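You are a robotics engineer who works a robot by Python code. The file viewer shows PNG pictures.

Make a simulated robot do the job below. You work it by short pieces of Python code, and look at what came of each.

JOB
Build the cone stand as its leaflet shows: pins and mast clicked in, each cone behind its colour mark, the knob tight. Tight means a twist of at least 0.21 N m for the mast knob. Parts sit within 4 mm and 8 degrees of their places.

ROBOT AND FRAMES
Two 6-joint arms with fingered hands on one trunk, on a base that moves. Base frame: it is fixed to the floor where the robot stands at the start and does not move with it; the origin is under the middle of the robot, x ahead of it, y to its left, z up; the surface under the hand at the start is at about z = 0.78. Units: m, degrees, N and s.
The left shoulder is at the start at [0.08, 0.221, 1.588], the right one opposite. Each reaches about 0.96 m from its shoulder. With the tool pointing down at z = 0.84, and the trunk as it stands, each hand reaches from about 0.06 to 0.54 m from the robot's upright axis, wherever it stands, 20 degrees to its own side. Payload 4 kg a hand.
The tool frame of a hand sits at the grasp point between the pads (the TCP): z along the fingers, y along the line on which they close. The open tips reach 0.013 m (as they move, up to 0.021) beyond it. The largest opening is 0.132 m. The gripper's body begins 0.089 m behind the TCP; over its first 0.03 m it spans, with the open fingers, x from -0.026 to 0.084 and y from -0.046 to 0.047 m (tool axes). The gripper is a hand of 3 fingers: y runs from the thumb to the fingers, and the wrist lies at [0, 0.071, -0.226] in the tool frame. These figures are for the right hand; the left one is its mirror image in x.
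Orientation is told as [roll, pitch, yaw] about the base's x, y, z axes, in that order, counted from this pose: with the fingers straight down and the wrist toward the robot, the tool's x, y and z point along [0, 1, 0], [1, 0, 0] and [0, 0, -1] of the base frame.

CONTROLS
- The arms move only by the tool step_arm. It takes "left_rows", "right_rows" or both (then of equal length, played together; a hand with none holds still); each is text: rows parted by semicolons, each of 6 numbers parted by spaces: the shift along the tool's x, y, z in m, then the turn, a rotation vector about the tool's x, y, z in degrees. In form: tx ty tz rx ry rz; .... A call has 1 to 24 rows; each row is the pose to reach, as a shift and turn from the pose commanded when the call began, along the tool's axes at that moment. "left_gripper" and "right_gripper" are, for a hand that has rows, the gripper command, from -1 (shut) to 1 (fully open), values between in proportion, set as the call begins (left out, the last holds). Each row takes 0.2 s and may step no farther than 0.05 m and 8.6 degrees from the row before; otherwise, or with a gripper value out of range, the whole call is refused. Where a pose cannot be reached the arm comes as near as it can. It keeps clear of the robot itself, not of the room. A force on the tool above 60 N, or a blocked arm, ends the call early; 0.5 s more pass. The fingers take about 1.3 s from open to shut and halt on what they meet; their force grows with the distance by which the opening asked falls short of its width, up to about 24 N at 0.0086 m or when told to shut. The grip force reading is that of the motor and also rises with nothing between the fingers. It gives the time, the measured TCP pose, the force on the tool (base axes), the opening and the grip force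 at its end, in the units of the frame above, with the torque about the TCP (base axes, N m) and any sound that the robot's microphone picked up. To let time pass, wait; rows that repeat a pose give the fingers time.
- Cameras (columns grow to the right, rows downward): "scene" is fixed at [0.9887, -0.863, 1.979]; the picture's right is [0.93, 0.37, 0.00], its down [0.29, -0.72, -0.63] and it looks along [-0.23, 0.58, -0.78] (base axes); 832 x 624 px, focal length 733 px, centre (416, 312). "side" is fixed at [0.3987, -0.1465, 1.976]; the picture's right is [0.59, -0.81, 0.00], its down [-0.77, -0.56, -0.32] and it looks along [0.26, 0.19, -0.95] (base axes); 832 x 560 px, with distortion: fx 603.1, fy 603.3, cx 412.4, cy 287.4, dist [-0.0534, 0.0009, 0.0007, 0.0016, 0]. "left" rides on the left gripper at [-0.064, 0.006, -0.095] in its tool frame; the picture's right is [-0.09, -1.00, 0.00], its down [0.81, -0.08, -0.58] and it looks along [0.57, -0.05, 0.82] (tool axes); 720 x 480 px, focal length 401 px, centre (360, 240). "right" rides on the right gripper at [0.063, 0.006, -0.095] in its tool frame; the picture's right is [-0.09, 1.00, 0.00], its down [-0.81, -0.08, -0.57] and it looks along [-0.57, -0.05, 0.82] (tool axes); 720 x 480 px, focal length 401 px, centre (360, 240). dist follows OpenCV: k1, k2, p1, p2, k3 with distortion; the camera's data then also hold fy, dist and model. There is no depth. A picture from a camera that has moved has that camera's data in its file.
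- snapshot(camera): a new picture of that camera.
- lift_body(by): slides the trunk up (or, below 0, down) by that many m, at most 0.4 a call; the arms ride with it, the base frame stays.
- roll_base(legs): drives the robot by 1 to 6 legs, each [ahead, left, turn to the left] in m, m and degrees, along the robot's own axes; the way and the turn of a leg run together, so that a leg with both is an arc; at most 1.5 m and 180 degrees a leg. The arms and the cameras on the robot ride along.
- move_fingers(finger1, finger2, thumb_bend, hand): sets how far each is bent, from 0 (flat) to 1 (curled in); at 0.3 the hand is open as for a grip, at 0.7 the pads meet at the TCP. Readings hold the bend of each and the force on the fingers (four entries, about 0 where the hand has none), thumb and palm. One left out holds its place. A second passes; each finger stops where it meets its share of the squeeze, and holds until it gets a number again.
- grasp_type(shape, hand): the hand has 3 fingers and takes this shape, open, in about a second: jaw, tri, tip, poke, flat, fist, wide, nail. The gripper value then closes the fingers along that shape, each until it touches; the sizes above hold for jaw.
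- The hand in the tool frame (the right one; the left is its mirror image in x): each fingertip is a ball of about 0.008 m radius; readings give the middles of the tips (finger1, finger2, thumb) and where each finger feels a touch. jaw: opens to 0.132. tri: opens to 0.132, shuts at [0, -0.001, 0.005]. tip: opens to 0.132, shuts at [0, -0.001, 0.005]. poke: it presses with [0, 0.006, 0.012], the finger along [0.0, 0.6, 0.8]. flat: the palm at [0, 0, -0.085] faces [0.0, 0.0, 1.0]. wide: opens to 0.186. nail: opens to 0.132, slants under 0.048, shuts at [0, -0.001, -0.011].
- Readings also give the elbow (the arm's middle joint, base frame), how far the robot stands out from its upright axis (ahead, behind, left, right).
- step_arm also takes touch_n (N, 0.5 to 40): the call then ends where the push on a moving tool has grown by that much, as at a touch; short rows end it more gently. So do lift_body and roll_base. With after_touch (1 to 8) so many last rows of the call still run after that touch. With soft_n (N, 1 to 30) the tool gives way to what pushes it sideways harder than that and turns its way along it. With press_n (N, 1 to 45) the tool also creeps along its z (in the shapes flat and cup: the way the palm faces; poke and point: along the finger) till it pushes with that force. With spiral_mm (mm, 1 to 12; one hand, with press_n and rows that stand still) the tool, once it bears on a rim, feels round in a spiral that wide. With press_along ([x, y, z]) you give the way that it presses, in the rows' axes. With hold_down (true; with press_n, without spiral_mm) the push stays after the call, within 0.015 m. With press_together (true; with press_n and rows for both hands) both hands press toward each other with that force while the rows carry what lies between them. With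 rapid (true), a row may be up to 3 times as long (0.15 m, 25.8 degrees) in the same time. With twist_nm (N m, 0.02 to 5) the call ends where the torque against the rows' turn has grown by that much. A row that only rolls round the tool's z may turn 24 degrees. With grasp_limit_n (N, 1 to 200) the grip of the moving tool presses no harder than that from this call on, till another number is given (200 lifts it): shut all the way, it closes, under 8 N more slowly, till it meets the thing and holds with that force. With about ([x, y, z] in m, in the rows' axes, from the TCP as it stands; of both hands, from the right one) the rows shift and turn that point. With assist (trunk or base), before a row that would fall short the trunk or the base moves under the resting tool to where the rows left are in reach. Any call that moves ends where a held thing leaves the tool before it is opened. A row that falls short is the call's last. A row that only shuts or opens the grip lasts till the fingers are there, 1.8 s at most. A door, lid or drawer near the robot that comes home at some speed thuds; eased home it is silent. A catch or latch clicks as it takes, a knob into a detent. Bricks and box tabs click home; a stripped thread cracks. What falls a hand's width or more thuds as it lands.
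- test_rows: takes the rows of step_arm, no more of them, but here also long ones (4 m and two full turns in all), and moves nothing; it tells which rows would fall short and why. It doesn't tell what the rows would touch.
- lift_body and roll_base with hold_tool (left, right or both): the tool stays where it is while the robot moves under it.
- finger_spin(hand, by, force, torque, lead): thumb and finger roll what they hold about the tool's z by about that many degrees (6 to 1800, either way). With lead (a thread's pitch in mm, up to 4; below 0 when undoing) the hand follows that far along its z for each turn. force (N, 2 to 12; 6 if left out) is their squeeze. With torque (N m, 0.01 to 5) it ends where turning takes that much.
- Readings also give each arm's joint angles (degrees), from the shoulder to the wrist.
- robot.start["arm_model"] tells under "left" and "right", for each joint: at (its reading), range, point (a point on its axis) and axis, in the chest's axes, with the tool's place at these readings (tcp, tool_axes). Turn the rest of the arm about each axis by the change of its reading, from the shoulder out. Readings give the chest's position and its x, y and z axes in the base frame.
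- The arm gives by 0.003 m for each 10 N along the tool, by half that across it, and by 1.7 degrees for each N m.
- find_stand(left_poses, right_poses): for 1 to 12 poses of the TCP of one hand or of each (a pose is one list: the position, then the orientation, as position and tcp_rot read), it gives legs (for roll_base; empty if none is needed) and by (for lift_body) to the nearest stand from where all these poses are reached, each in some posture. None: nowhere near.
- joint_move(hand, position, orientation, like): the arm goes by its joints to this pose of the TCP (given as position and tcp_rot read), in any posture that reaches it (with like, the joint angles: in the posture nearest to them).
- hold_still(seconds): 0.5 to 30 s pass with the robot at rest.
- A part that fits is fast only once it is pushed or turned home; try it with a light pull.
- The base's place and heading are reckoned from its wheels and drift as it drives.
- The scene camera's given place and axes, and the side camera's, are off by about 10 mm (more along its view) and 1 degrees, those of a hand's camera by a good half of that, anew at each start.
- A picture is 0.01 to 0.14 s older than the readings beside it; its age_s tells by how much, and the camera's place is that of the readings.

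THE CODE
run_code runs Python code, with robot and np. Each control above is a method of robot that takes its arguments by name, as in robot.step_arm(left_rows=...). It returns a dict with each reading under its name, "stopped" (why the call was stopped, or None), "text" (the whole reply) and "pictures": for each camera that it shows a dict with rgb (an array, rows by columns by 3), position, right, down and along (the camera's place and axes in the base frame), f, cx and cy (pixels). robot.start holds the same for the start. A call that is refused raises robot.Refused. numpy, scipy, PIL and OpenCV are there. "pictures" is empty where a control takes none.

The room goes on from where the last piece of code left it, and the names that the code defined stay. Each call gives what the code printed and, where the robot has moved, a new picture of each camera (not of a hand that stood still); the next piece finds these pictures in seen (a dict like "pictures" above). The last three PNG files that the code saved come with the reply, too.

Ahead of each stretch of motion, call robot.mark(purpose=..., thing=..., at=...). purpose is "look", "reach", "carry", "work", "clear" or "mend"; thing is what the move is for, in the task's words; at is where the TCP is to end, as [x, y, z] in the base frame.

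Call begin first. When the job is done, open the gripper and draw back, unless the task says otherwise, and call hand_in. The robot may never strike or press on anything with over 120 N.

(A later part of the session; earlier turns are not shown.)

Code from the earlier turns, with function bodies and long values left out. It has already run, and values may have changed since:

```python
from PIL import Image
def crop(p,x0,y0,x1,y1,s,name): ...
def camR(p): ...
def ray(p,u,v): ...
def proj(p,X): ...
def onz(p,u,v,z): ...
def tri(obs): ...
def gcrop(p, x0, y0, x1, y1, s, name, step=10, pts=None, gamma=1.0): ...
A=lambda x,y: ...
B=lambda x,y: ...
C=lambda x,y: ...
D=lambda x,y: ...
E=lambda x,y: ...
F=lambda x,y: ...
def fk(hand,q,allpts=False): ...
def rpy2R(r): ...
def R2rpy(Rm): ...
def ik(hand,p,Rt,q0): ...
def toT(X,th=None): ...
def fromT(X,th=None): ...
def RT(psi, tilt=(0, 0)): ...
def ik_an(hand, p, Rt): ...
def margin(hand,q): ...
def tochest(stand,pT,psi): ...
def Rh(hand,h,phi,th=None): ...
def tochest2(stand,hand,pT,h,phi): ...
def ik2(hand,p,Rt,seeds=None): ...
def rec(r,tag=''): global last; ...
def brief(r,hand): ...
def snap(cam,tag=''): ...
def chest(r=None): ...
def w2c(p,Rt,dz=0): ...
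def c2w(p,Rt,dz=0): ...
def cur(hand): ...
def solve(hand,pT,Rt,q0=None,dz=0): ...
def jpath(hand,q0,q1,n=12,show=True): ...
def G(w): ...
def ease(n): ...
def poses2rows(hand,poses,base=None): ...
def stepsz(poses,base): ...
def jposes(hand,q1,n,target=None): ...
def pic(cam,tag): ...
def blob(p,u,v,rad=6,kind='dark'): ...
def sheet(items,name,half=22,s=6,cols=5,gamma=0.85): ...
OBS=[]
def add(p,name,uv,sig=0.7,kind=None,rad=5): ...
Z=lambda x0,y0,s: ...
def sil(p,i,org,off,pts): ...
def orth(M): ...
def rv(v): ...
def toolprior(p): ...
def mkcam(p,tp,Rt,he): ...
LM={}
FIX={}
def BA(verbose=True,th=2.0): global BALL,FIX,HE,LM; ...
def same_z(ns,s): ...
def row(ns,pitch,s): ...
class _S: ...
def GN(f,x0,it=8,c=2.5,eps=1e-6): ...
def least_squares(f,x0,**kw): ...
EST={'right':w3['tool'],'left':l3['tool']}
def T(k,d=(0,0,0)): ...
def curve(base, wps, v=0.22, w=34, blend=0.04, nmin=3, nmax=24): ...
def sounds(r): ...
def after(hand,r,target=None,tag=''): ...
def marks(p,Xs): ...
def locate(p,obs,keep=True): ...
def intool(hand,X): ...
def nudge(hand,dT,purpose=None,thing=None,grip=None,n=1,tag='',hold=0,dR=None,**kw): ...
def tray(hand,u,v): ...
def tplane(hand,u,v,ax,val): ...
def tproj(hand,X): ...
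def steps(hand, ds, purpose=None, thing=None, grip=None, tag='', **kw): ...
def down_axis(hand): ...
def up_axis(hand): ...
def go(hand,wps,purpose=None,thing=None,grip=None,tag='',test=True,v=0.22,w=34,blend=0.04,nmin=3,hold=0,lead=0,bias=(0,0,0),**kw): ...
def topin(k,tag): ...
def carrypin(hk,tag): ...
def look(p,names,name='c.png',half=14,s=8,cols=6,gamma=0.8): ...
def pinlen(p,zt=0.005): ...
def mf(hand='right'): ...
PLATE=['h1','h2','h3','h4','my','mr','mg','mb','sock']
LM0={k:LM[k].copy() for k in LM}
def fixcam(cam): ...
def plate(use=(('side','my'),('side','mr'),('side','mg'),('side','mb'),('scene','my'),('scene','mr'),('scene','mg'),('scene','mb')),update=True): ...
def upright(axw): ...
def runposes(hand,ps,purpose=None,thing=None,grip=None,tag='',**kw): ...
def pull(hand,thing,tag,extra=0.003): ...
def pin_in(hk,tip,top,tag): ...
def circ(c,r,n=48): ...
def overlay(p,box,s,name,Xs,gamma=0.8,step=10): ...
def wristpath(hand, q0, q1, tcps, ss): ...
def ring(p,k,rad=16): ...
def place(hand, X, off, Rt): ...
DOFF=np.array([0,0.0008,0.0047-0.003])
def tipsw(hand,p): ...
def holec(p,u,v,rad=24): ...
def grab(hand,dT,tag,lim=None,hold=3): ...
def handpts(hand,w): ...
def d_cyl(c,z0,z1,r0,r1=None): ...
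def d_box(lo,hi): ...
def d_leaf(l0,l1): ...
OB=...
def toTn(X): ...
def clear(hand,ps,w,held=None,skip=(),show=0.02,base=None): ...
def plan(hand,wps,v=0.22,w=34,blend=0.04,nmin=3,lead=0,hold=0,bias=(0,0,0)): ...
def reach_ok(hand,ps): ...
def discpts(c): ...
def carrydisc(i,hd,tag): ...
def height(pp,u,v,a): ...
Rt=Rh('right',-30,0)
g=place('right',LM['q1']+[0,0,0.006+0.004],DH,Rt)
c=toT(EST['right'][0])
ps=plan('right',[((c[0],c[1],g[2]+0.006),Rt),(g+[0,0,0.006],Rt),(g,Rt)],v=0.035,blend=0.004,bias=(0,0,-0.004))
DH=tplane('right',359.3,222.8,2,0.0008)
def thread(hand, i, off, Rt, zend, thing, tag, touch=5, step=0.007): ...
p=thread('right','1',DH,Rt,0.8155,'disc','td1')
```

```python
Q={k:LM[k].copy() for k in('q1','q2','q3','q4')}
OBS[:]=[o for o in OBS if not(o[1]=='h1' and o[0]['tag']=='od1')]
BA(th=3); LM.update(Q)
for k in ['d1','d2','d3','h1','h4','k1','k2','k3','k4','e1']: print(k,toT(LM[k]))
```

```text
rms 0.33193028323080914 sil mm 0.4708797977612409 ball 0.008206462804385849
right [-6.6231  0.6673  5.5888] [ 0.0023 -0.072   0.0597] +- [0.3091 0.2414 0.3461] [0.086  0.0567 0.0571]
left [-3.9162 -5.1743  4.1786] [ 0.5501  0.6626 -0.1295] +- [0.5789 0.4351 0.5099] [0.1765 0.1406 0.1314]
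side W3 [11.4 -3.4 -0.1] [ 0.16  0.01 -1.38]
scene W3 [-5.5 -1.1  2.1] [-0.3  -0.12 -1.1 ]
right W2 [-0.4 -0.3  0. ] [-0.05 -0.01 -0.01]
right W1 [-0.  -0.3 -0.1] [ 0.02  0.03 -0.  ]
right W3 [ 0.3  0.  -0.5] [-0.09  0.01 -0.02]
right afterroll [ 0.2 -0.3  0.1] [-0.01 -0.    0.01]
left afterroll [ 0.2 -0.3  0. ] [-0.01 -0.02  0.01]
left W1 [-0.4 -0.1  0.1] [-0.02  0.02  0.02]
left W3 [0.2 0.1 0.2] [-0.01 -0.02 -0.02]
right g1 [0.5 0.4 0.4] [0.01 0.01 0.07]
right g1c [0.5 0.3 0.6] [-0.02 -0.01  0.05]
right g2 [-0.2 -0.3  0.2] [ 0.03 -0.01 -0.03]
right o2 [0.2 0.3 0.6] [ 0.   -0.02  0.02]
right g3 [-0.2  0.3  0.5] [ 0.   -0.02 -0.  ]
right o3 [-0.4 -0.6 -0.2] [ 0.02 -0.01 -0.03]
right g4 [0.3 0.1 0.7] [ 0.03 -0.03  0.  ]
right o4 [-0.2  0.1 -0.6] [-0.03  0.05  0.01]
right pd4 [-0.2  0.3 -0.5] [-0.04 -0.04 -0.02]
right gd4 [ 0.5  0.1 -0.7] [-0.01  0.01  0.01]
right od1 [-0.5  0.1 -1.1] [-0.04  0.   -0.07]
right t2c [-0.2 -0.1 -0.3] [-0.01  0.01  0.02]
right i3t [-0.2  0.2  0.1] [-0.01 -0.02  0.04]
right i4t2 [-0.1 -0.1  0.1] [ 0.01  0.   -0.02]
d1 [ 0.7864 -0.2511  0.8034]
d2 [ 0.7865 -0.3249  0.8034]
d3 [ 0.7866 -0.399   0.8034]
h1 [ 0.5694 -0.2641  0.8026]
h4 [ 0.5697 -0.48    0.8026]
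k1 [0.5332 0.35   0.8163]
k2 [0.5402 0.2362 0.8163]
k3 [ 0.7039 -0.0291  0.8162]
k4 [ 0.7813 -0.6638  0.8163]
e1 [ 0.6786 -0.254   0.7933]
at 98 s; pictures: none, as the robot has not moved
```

```python
LM0.update({k:LM[k].copy() for k in LM})
REF={(o[0]['cam'],o[1]):np.array(o[2:4])-proj(FIX[o[0]['cam']],LM0[o[1]]) for o in OBS if o[0]['cam'] in FIX and o[1] in PLATE}
for i,l_ in zip('1234',[(1.4,1.3),(-0.7,1.7),(-0.5,1.4),(1.6,0.1)]): LM['q'+i]=LM['h'+i]+fromT([l_[0]/1000,l_[1]/1000,0.0856])
OB['disc1']=d_cyl(T('h1'),0.8026,0.8086,0.029)
def todisc(k,tag,hd=-35):
    Rt=Rh('right',hd,0); c=toT(EST['right'][0]); g=place('right',LM[k],DOFF,Rt)
    ps=plan('right',[((c[0],c[1],0.925),None),((g[0]-0.03,g[1],0.905),Rt),(g+[0,0,0.035],Rt),(g,Rt)],v=0.2,blend=[0.02,0.06,0.02],lead=2)
    m=clear('right',ps[3:],0.067,base=ps[2],show=0.012)
    if m>0 and reach_ok('right',ps):
        p=runposes('right',ps,'reach','disc',grip=G(0.067),tag=tag)
        return p
p=todisc('d3','gd3')
```

```text
clearance mm (row): {'table': (np.float64(8.6), np.float64(13.0)), 'board': (np.float64(3.1), np.float64(13.0)), 'pin2': (np.float64(9.2), np.float64(0.2)), 'd2': (np.float64(8.6), np.float64(13.0)), 'd3': (np.float64(5.1), np.float64(13.0))}
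   reading-target mm [0.7 1.3 0.6] deg [-0.05  0.15 -0.18]
right t 102.5 stopped None T [ 0.7874 -0.3964  0.8056] rot [-0.1, -0.2, -108.9] F [0.2, 0.5, -0.2] M [0.0, -0.02, -0.01] open 0.0665 gf 0.0 ff [0.1, 0.0, 0.0, 0.1, 0.0, 0.0] q [-8.7, 28.3, 0.0, 54.1, 33.1, -56.6, 122.7]
at 102 s; pictures: scene, right, side
```

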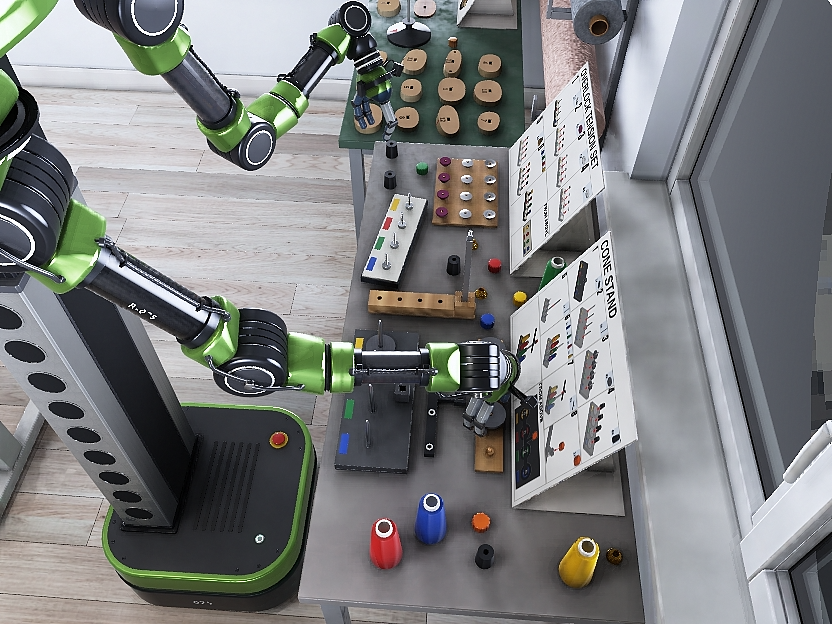

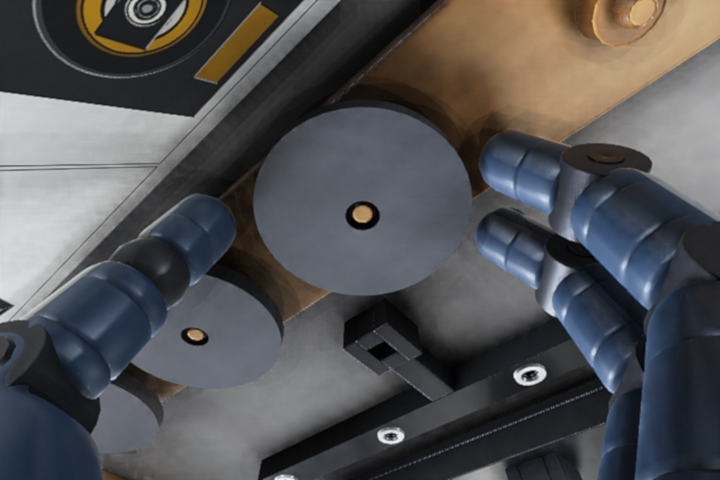

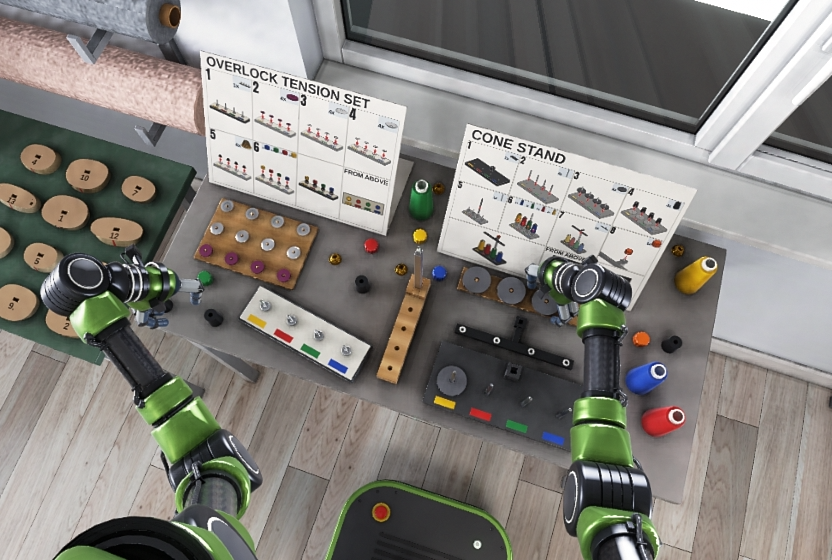

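```python
def autoloc(p,spec,keep=False):
    obs=[]
    for k,kind,rad in spec:
        u,v=proj(p['cal'],LM[k])
        if not(rad*0.6<u<720-rad*0.6 and rad*0.6<v<480-rad*0.6): continue
        if kind=='hole': uv=holec(p,u,v,rad)[0]
        else:
            uv=blob(p,u,v,rad,kind)
            if kind!='col': uv=blob(p,*uv,rad,kind)
        if np.hypot(uv[0]-u,uv[1]-v)<14: obs.append((k,uv,0.7))
        else: print('dropped',k,np.round(uv),np.round([u,v]))
    locate(p,obs,keep)
def grabdisc(k,spec,tag):
    global DH,p
    autoloc(p,[(k,'hole',27)]+spec,keep=True)
    it=intool('right',LM[k]); dT=toT(EST['right'][1]@(it-DOFF)); print(it,dT)
    p=grab('right',dT*0.8 if np.linalg.norm(dT)>0.0008 else (0,0,0),tag,14)
    autoloc(p,spec)
    uv,_=holec(p,359,221,27); DH=intool('right',onz(p['cal'],*uv,LM[k][2])); print('disc in hand',uv,DH)
    OB.pop(k,None)
    return min(last['right_finger forces'][:2])>3
if grabdisc('d3',[('d2','hole',22),('e3','ring',22),('e2','ring',20)],'gd3c'):
    p=carrydisc('2',-30,'od2')
```

```text
located T [ 0.7875 -0.3969  0.8059] shift mm [-0.3  0.1  0.2] [0.01 0.01 0.05] {'d3': [-0.2, 0.0], 'd2': [0.1, 0.0], 'e3': [0.1, -0.2], 'e2': [0.1, 0.3]}
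[0.0005 0.0022 0.0025] [-0.0004 -0.0014 -0.0008]
   reading-target mm [ 0.7  0.3 -0.4] deg [-0.06  0.02 -0.16]
right t 103.9 stopped None T [ 0.7874 -0.3978  0.8055] rot [-0.1, -0.2, -108.9] F [-0.1, 0.3, 0.6] M [0.01, 0.04, 0.03] open 0.0506 gf 14.3 ff [6.7, 6.9, 0.0, 0.0, 13.2, 0.0] q [-8.6, 28.2, 0.0, 54.1, 33.1, -56.6, 122.6]
[[ 0.0118  0.0328  0.0056]
 [-0.0118  0.034   0.0048]
 [-0.0003 -0.0328  0.003 ]] [[0.0104, 0.028, 0.0045], [-0.0116, 0.0274, 0.0055], [-0.0014, -0.0265, 0.0028]]
located T [ 0.787  -0.3981  0.8053] shift mm [-0.8 -0.3  0.4] [0.01 0.02 0.02] {'d2': [0.2, 0.1], 'e3': [0.2, -0.1], 'e2': [-0.3, 0.3]}
disc in hand (360.87011337280273, 220.49493408203125) [-0.0006  0.0017  0.0018]
clearance mm (row): {'pin2': (np.float64(4.7), np.float64(9.0))}
   reading-target mm [ 0.2 -2.2 -1.4] deg [ 0.12 -0.13  0.04]
right t 106.6 stopped None T [ 0.57   -0.3358  0.8992] rot [0.1, 0.1, -103.6] F [0.6, 0.1, -0.1] M [0.03, -0.02, 0.04] open 0.0501 gf 13.9 ff [6.7, 6.8, 0.0, 0.1, 13.1, 0.0] q [-23.7, -2.5, 0.0, 111.2, 22.7, -75.1, 145.3]
at 107 s; pictures: scene, right, side, a.png, b.png
```

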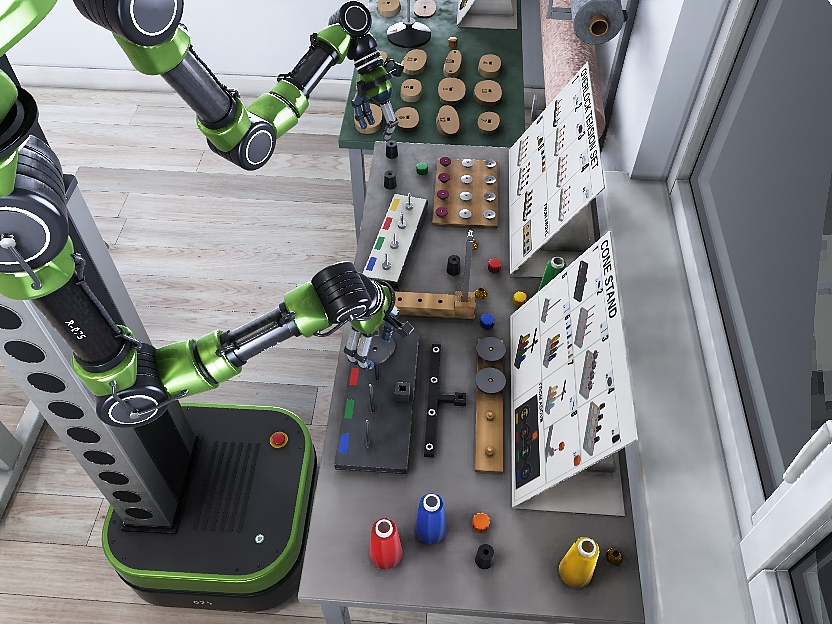

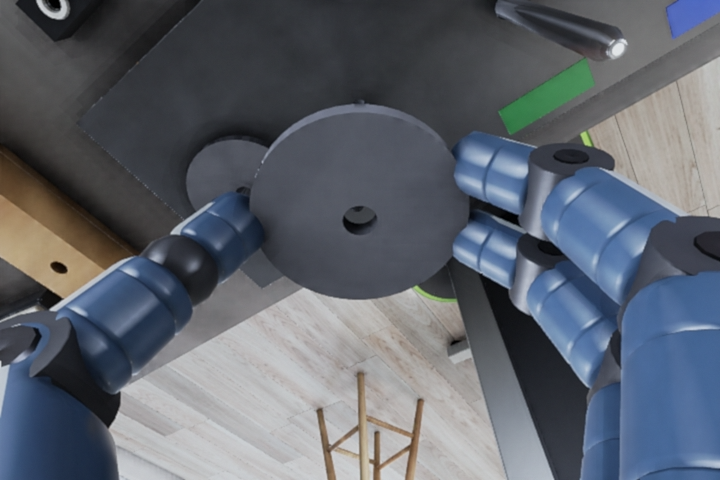

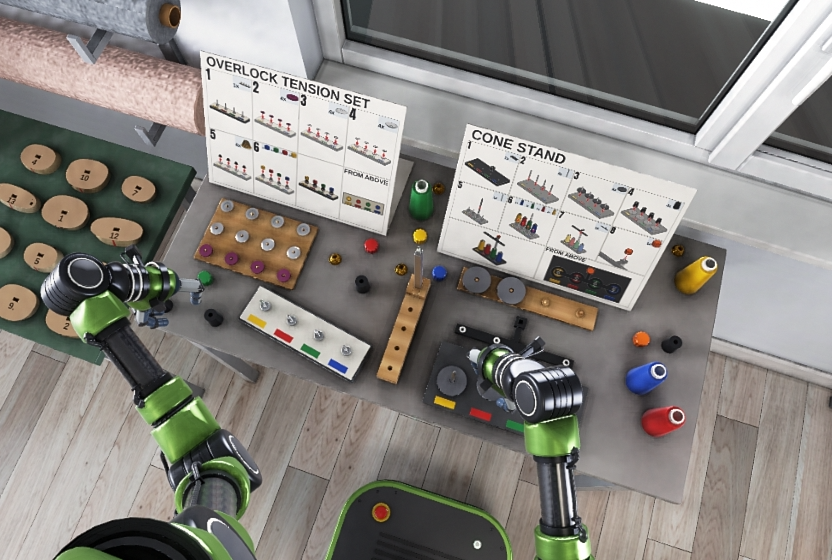

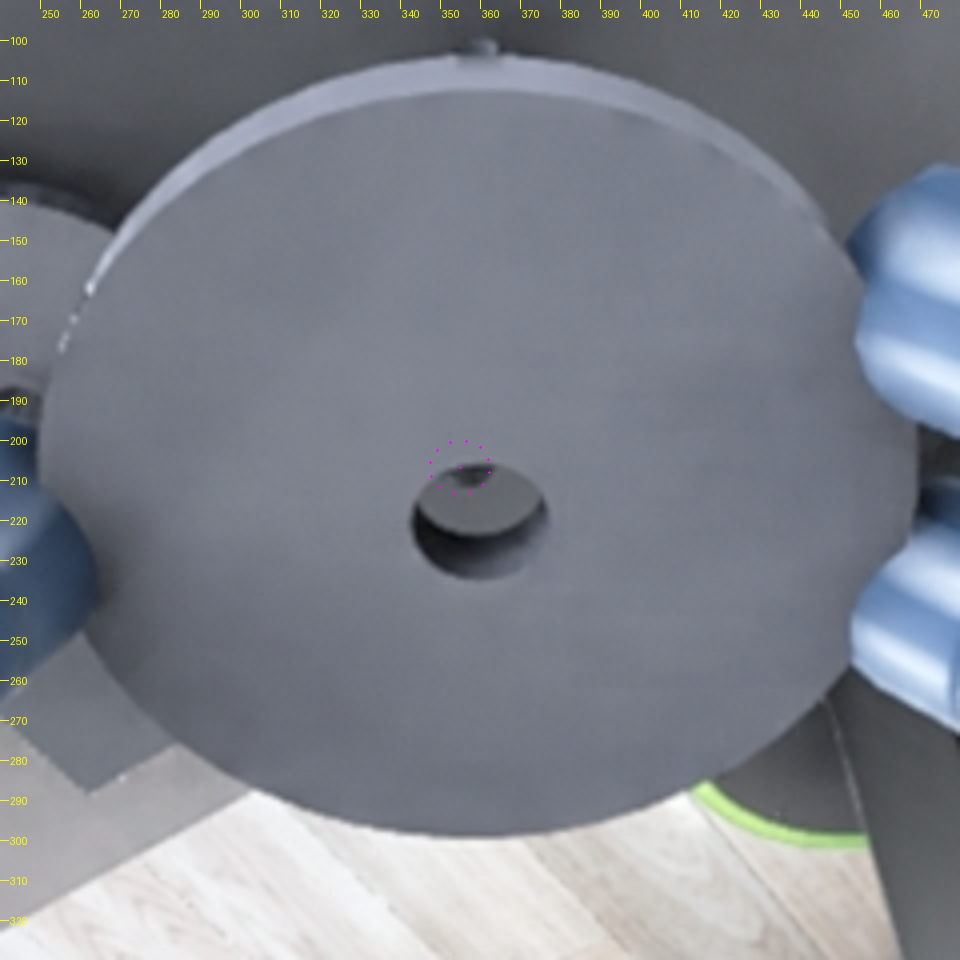

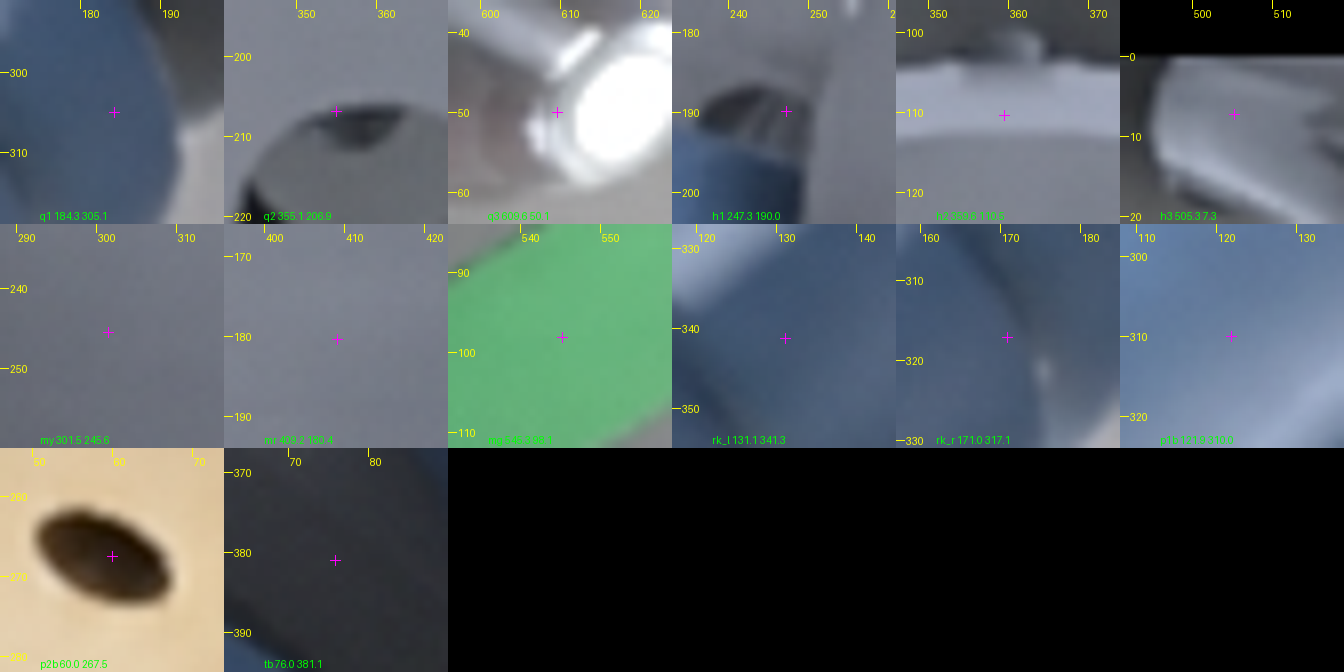

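```python
locate(p,[('p2b',blob(p,59,267.5,14),0.6),('mg',blob(p,547,96,70,'col'),0.8),('q2',(357.9,205.0),1.0)],keep=False)
X=onz(p['cal'],617.8,49.6,LM['q3'][2]); print('q3',toT(X-LM['h3'])*1000); LM['q3']=X
DH=tplane('right',360.1,220.5,2,0.0016); print(DH,intool('right',LM['q2']))
p=thread('right','2',DH,Rh('right',-30,0),0.8165,'disc','td2')
if toT(EST['right'][0])[2]<0.822:
    OB['disc2']=d_cyl(T('h2'),0.8026,0.8086,0.029)
    Image.fromarray(p['rgb']).save('c.png')
    p=todisc('d2','gd2')
```

```text
located T [ 0.57   -0.3343  0.899 ] shift mm [-0.3  1.1 -0.7] [-0.09 -0.02  0.02] {'p2b': [0.3, -0.3], 'mg': [-0.2, -0.1], 'q2': [-0.5, 0.6]}
q3 [-1.463   1.0903 85.6   ]
[-0.0004  0.0015  0.0016] [-0.0011  0.0007  0.0108]
first shift mm [-0.1308  1.0467 -1.    ] 14
clearance mm (row): {'plate': (np.float64(1.2), np.float64(14.0)), 'pin3': (np.float64(11.8), np.float64(14.0)), 'disc1': (np.float64(8.2), np.float64(14.0))}
   reading-target mm [-0.3 -1.   2. ] deg [ 0.05 -0.01  0.08]
right t 110.6 stopped None T [ 0.5705 -0.3364  0.8182] rot [0.0, 0.0, -103.6] F [0.2, 0.3, 0.3] M [0.01, -0.02, -0.01] open 0.0496 gf 14.1 ff [6.6, 6.8, 0.0, 0.0, 13.7, 0.0] q [-23.5, -3.6, 0.0, 98.8, 24.9, -63.0, 139.4]
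clearance mm (row): {'table': (np.float64(8.6), np.float64(12.0)), 'hub': (np.float64(5.5), np.float64(12.0)), 'board': (np.float64(3.1), np.float64(12.0)), 'd1': (np.float64(8.4), np.float64(12.0)), 'd2': (np.float64(5.2), np.float64(12.0)), 'pin3': (np.float64(10.3), np.float64(0.2))}
   reading-target mm [ 0.7 -0.5  1. ] deg [-0.16  0.13  0.14]
right t 115.1 stopped None T [ 0.7876 -0.3249  0.8058] rot [0.0, -0.2, -108.5] F [-0.5, -0.3, -0.3] M [-0.02, -0.01, 0.01] open 0.0665 gf 0.0 ff [0.1, 0.1, 0.0, 0.0, 0.0, 0.1] q [-16.0, 32.2, 0.0, 47.5, 30.8, -50.7, 128.2]
at 115 s; pictures: scene, right, side, c.png
```

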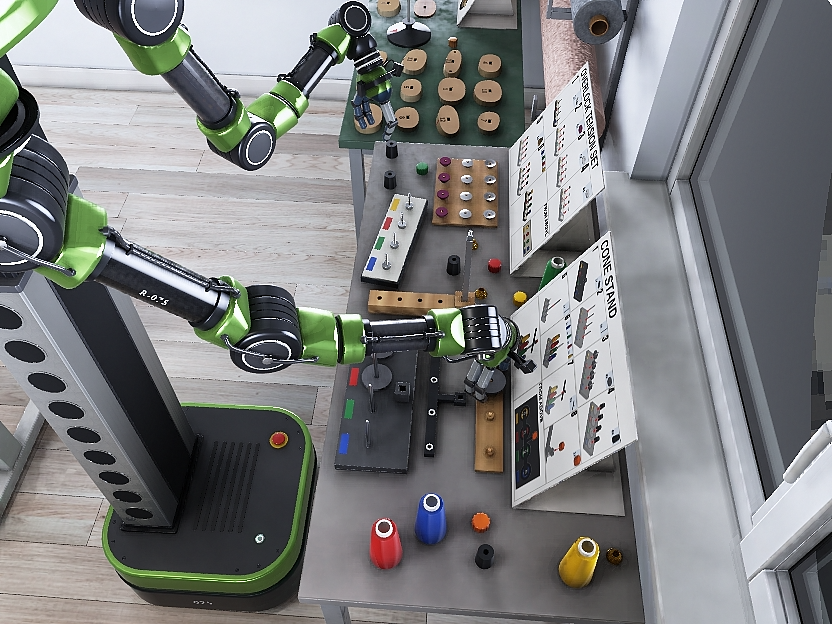

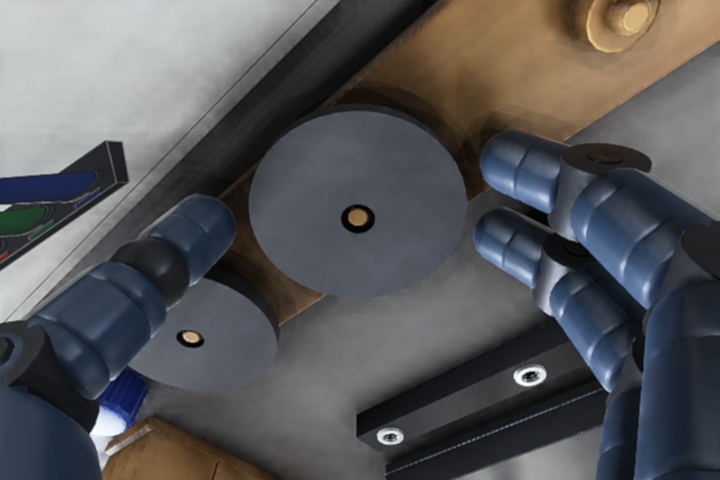

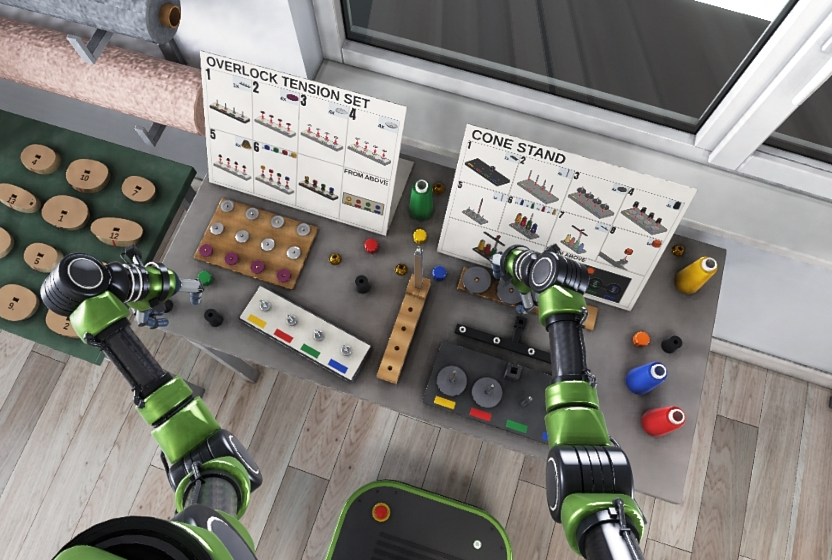

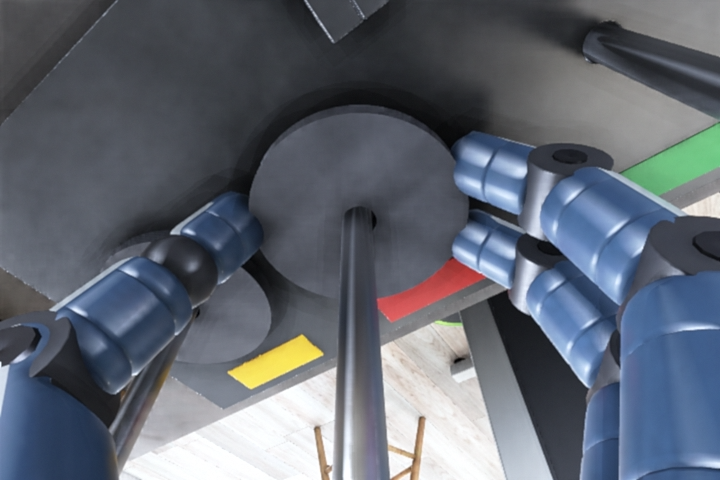

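```python
if grabdisc('d2',[('d1','hole',22),('e2','ring',22),('e1','ring',20)],'gd2c'):
    p=carrydisc('3',-28,'od3')
```

```text
located T [ 0.7872 -0.3244  0.8056] shift mm [-0.4  0.4 -0.5] [-0.    0.01  0.04] {'d2': [-0.3, 0.2], 'd1': [0.4, -0.2], 'e2': [-0.1, -0.3], 'e1': [0.1, 0.4]}
[-0.0003  0.0009  0.0022] [-0.0003  0.0001 -0.0005]
   reading-target mm [ 0.4 -0.3  0.3] deg [ 0.05 -0.06 -0.03]
right t 116.8 stopped None T [ 0.7876 -0.3247  0.8056] rot [0.0, -0.1, -108.5] F [-0.8, -0.3, 0.7] M [0.0, 0.03, 0.0] open 0.0496 gf 14.1 ff [7.0, 7.7, 0.0, 0.0, 14.4, 0.0] q [-16.0, 32.2, 0.0, 47.6, 30.8, -50.6, 128.2]
[[ 0.0124  0.034   0.005 ]
 [-0.0126  0.034   0.0052]
 [ 0.0003 -0.0328  0.0033]] [[0.0102, 0.0277, 0.0053], [-0.0111, 0.0283, 0.0058], [-0.001, -0.0269, 0.0041]]
located T [ 0.7874 -0.3245  0.8054] shift mm [-0.3  0.1 -0.5] [ 0.01  0.02 -0.02] {'d1': [0.3, -0.2], 'e2': [-0.3, -0.2], 'e1': [-0.0, 0.4]}
disc in hand (360.37256050109863, 222.1260223388672) [-0.0012  0.0015  0.002 ]
clearance mm (row): {'pin3': (np.float64(4.7), np.float64(10.0))}
   reading-target mm [ 0.5  1.9 -0.3] deg [-0.02 -0.22 -0.11]
right t 119.6 stopped None T [ 0.5706 -0.404   0.9007] rot [0.2, 0.1, -101.7] F [-0.5, -0.2, 0.6] M [0.02, 0.03, -0.02] open 0.0496 gf 14.4 ff [7.0, 7.8, 0.0, 0.0, 14.2, 0.1] q [-12.7, -5.7, 0.0, 114.9, 29.0, -81.0, 134.3]
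at 120 s; pictures: scene, right, side, a.png, b.png
```

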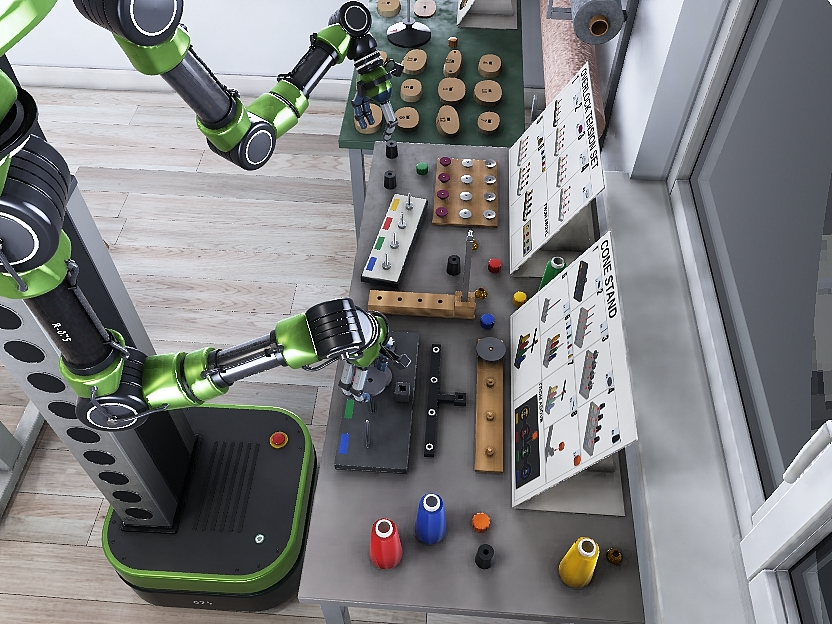

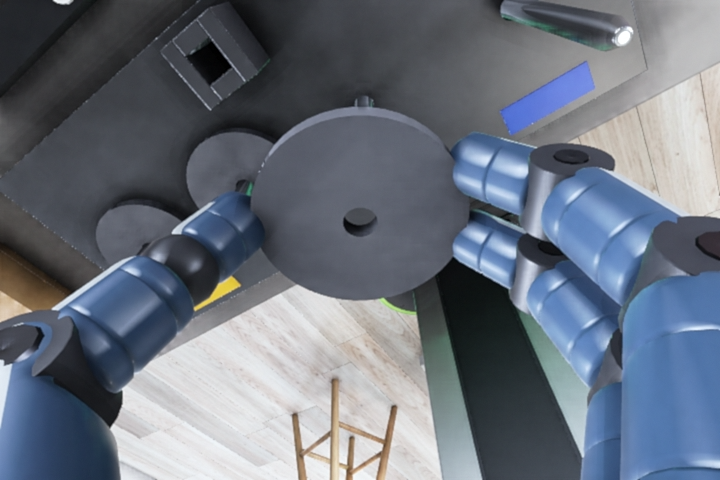

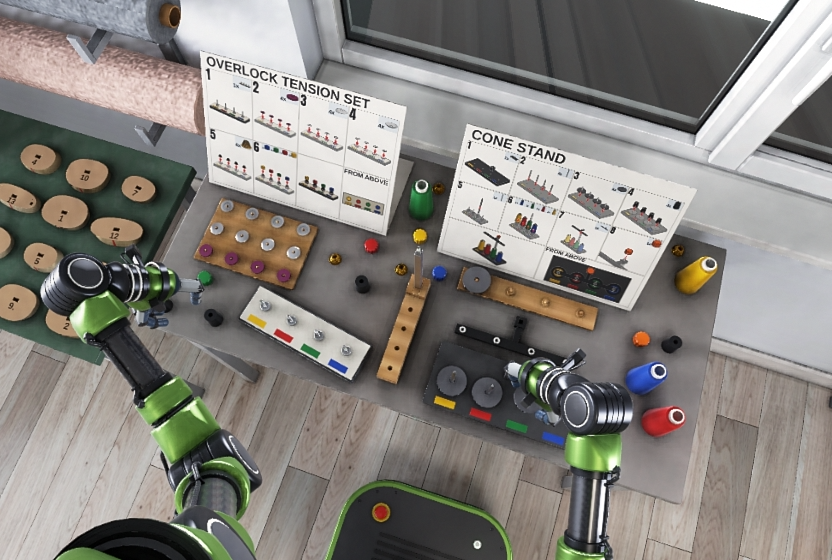

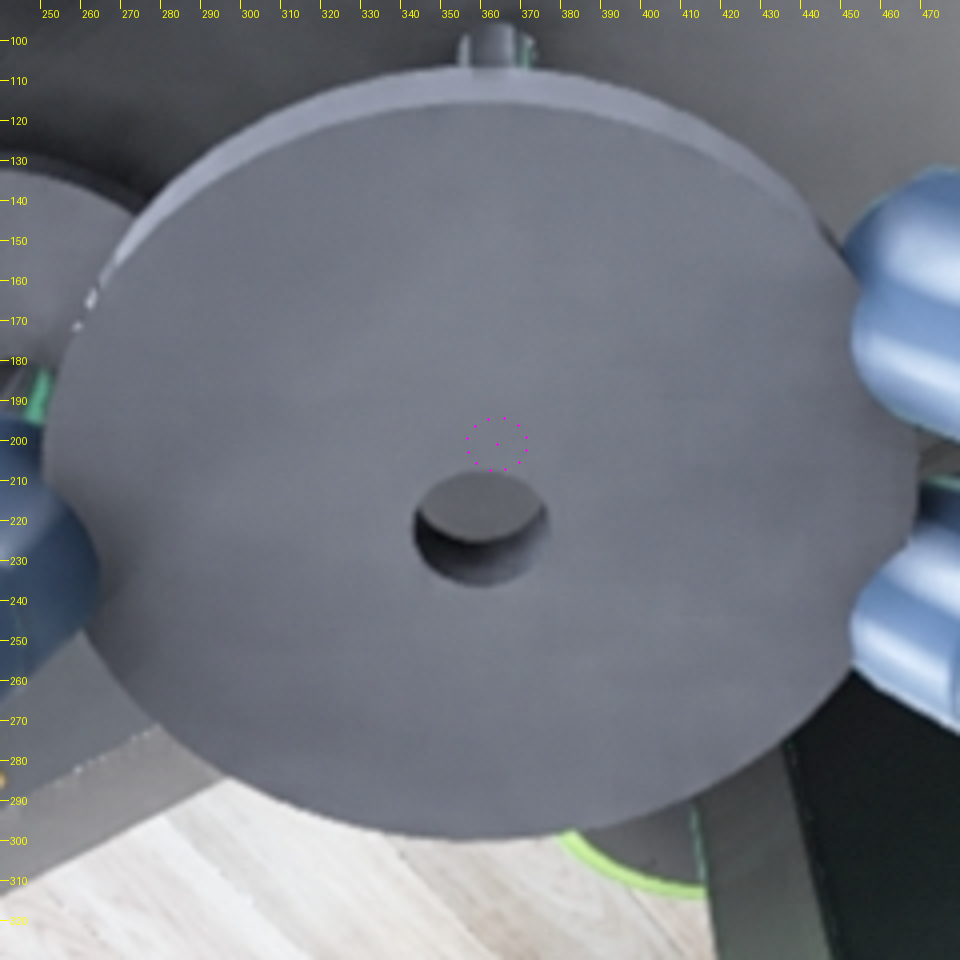

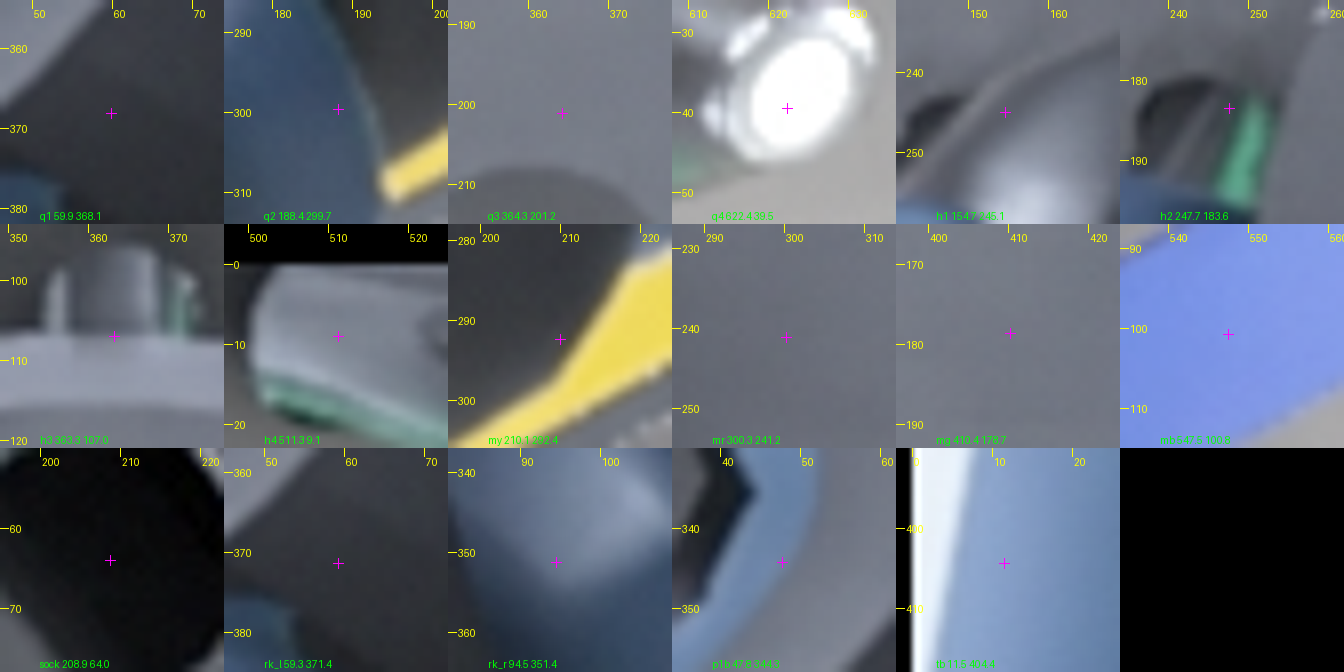

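```python
gcrop(p,150,0,290,120,8,'b.png',gamma=0.7)
locate(p,[('sock',blob(p,*blob(p,209,63,30),30),1.0),('mb',blob(p,548,98,70,'col'),0.8),('h3',(363.8,105.5),1.5)],keep=False)
X=onz(p['cal'],624.2,37.6,LM['q4'][2]); print('q4',toT(X-LM['h4'])*1000); LM['q4']=X
DH=tplane('right',360.2,222.0,2,0.002); print(DH,intool('right',LM['q3']))
p=thread('right','3',DH,Rh('right',-28,0),0.8165,'disc','td3')
if toT(EST['right'][0])[2]<0.822:
    OB['disc3']=d_cyl(T('h3'),0.8026,0.8086,0.029)
    Image.fromarray(p['rgb']).save('c.png')
    p=todisc('d1','gd1')
```

```text
located T [ 0.5699 -0.4044  0.9012] shift mm [-0.5 -0.1  0.3] [-0.02  0.02 -0.02] {'sock': [-0.1, -0.1], 'mb': [0.2, 0.3], 'h3': [0.2, -0.0]}
q4 [ 1.3475  0.2019 85.6   ]
[-0.0012  0.0015  0.002 ] [-0.0004  0.0031  0.013 ]
first shift mm [-0.0449 -1.8236 -1.    ] 15
clearance mm (row): {'plate': (np.float64(1.2), np.float64(15.0)), 'sock': (np.float64(6.2), np.float64(15.0)), 'pin4': (np.float64(10.1), np.float64(15.0)), 'disc2': (np.float64(7.9), np.float64(15.0))}
   reading-target mm [-0.7 -1.7 -0. ] deg [-0.06  0.31 -0.07]
right t 123.8 stopped None T [ 0.5696 -0.4098  0.8162] rot [-0.2, -0.2, -101.7] F [-1.3, 2.1, 3.5] M [-0.06, 0.03, -0.05] open 0.0497 gf 14.4 ff [6.5, 8.8, 0.1, 0.0, 15.0, 0.1] q [-11.9, -6.7, 0.0, 101.7, 31.3, -69.4, 126.6]
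clearance mm (row): {'table': (np.float64(8.6), np.float64(14.0)), 'sock': (np.float64(9.3), np.float64(0.2)), 'board': (np.float64(3.1), np.float64(14.0)), 'd1': (np.float64(5.3), np.float64(14.0)), 'pin4': (np.float64(8.1), np.float64(0.2))}
   reading-target mm [-1.5 -1.1 -0.3] deg [ 0.24 -0.24  0.17]
right t 128.7 stopped None T [ 0.7854 -0.2517  0.8042] rot [0.1, 0.3, -108.5] F [0.2, -0.1, -0.6] M [-0.01, -0.01, -0.03] open 0.0659 gf 0.1 ff [0.0, 0.0, 0.0, 0.0, 0.1, 0.0] q [-22.8, 38.9, 0.0, 35.6, 30.0, -42.5, 131.8]
at 129 s; pictures: scene, right, side, b.png, c.png
```

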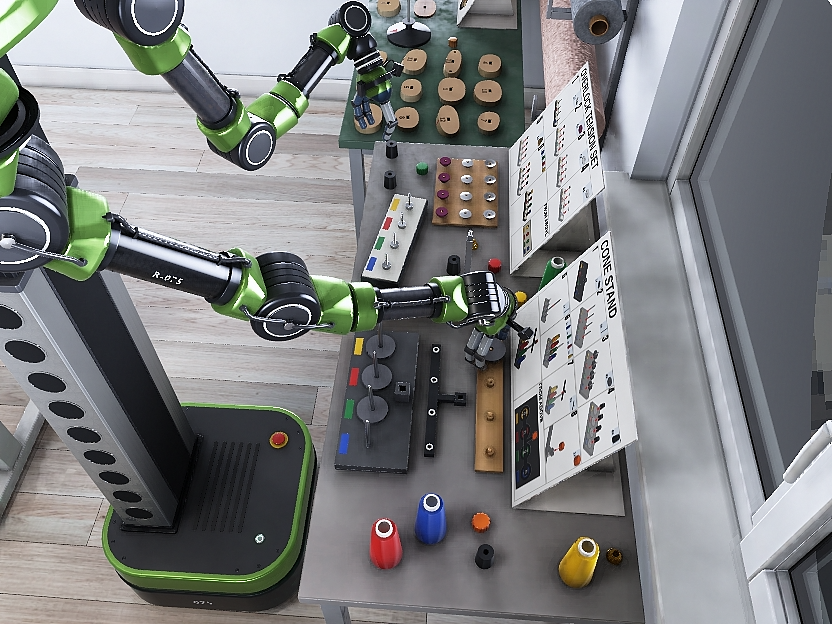

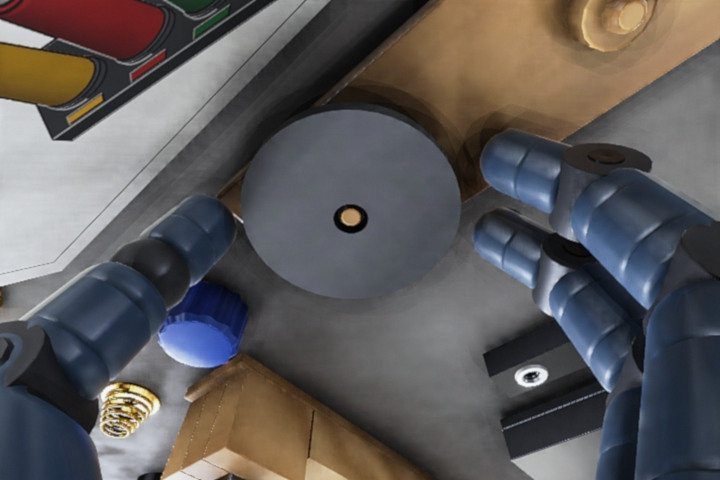

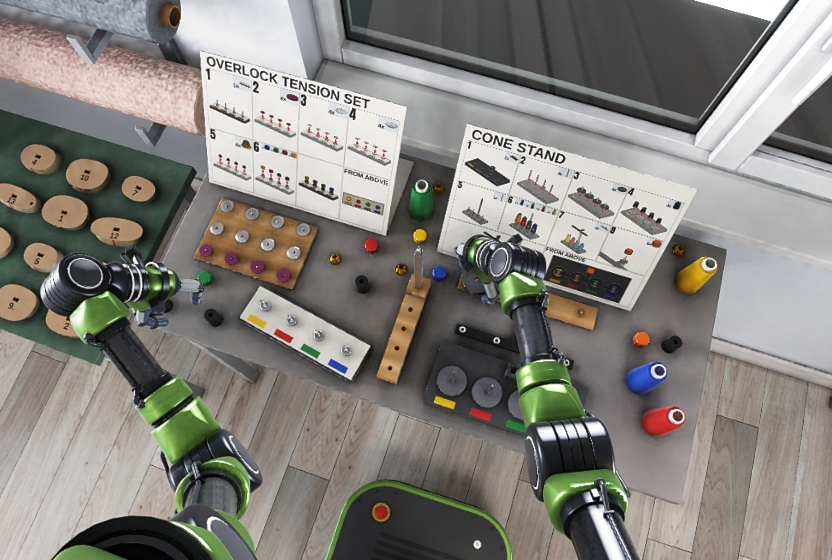

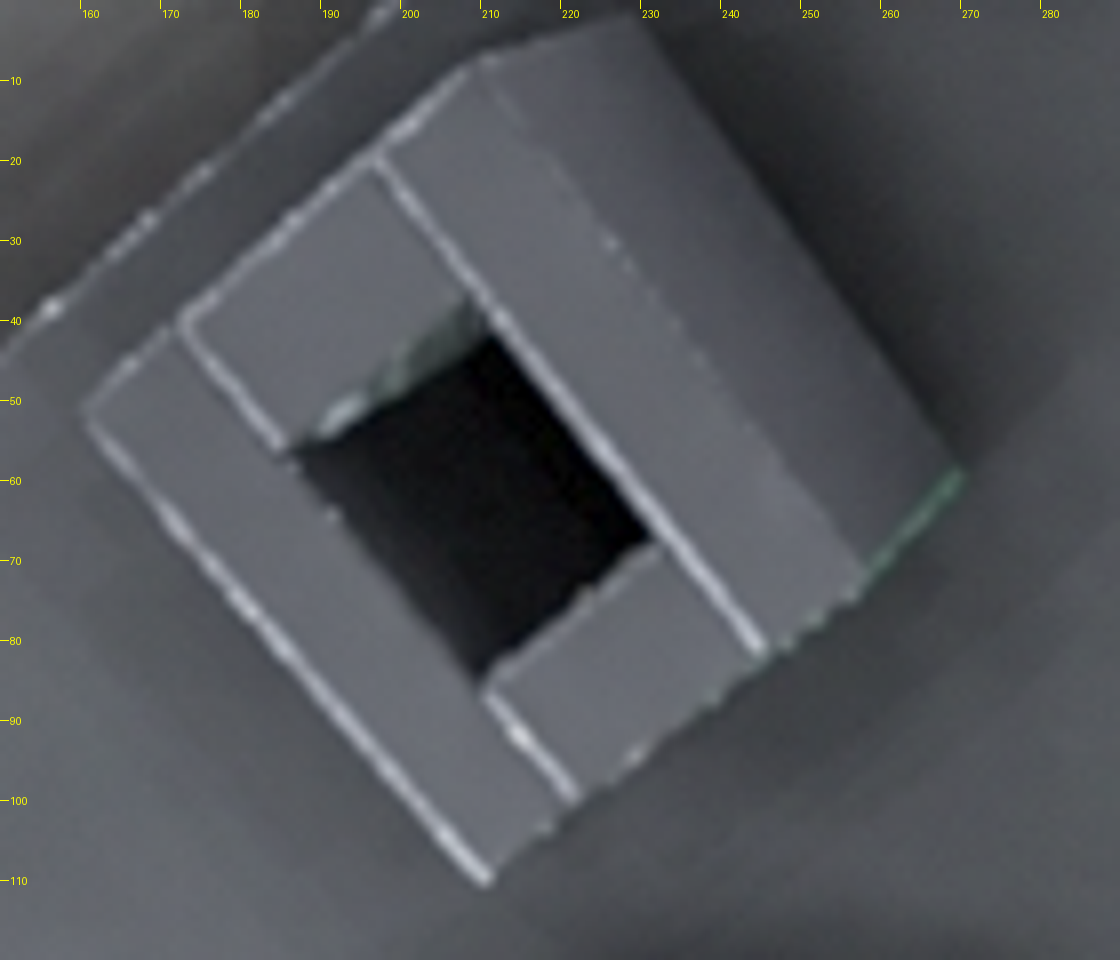

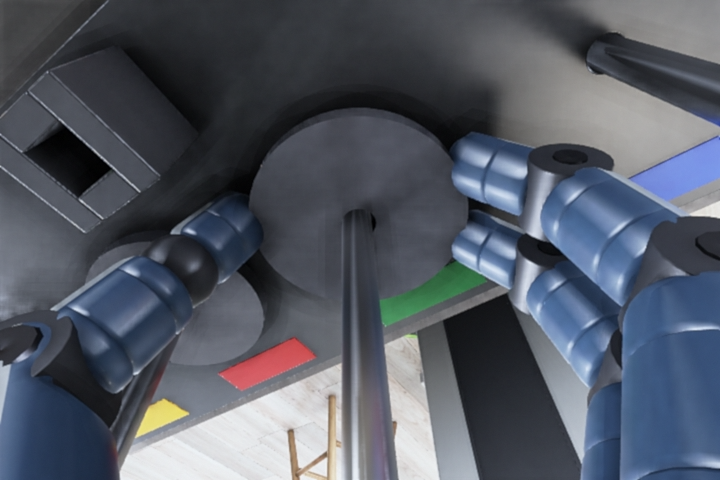

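```python
def grabdisc1(tag):
    global DH,p
    autoloc(p,[('d1','hole',27),('e1','ring',22)],keep=True)
    it=intool('right',LM['d1']); dT=toT(EST['right'][1]@(it-DOFF)); print(it,dT)
    p=grab('right',dT*0.8,tag,14)
    autoloc(p,[('e1','ring',22)])
    uv,_=holec(p,359,221,27); DH=intool('right',onz(p['cal'],*uv,LM['d1'][2])); print('disc in hand',uv,DH)
    OB.pop('d1',None)
    return min(last['right_finger forces'][:2])>3
if grabdisc1('gd1c'): p=carrydisc('4',-30,'od4')
```

```text
located T [ 0.7855 -0.2517  0.8048] shift mm [ 0.2 -0.1  0. ] [-0.   -0.01  0.03] {'d1': [-0.1, 0.1], 'e1': [0.2, -0.1]}
[ 0.0004 -0.0009  0.0014] [0.0013 0.0012 0.0003]
   reading-target mm [0.3 0.8 0.5] deg [-0.05  0.07  0.02]
right t 130.1 stopped None T [ 0.7874 -0.2502  0.8052] rot [0.1, 0.3, -108.5] F [-0.4, -0.7, -0.4] M [0.0, 0.02, -0.02] open 0.0497 gf 14.2 ff [6.3, 6.8, 0.1, 0.0, 12.7, 0.1] q [-22.9, 39.5, 0.0, 34.6, 30.2, -42.1, 131.7]
[[ 0.0122  0.0338  0.0055]
 [-0.0123  0.0344  0.0054]
 [ 0.0004 -0.0332  0.0037]] [[0.01, 0.0277, 0.0048], [-0.0118, 0.0276, 0.0044], [-0.0016, -0.0274, 0.0042]]
located T [ 0.787  -0.2497  0.8054] shift mm [ 0.1  0.2 -0.1] [ 0.   -0.01 -0.01] {'e1': [-0.1, -0.0]}
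disc in hand (361.1205196380615, 219.48808479309082) [-0.0004  0.0018  0.002 ]
clearance mm (row): {'pin4': (np.float64(4.7), np.float64(12.0))}
   reading-target mm [-0.2  1.2  0.3] deg [-0.14  0.18 -0.18]
right t 133.3 stopped None T [ 0.572  -0.4773  0.9009] rot [-0.1, -0.2, -103.8] F [0.5, 0.0, -0.5] M [-0.01, 0.01, 0.02] open 0.0497 gf 13.9 ff [6.8, 7.3, 0.1, 0.0, 13.7, 0.0] q [-0.4, -7.0, 0.0, 116.1, 33.3, -86.2, 126.2]
at 133 s; pictures: scene, right, side, a.png, b.png
```

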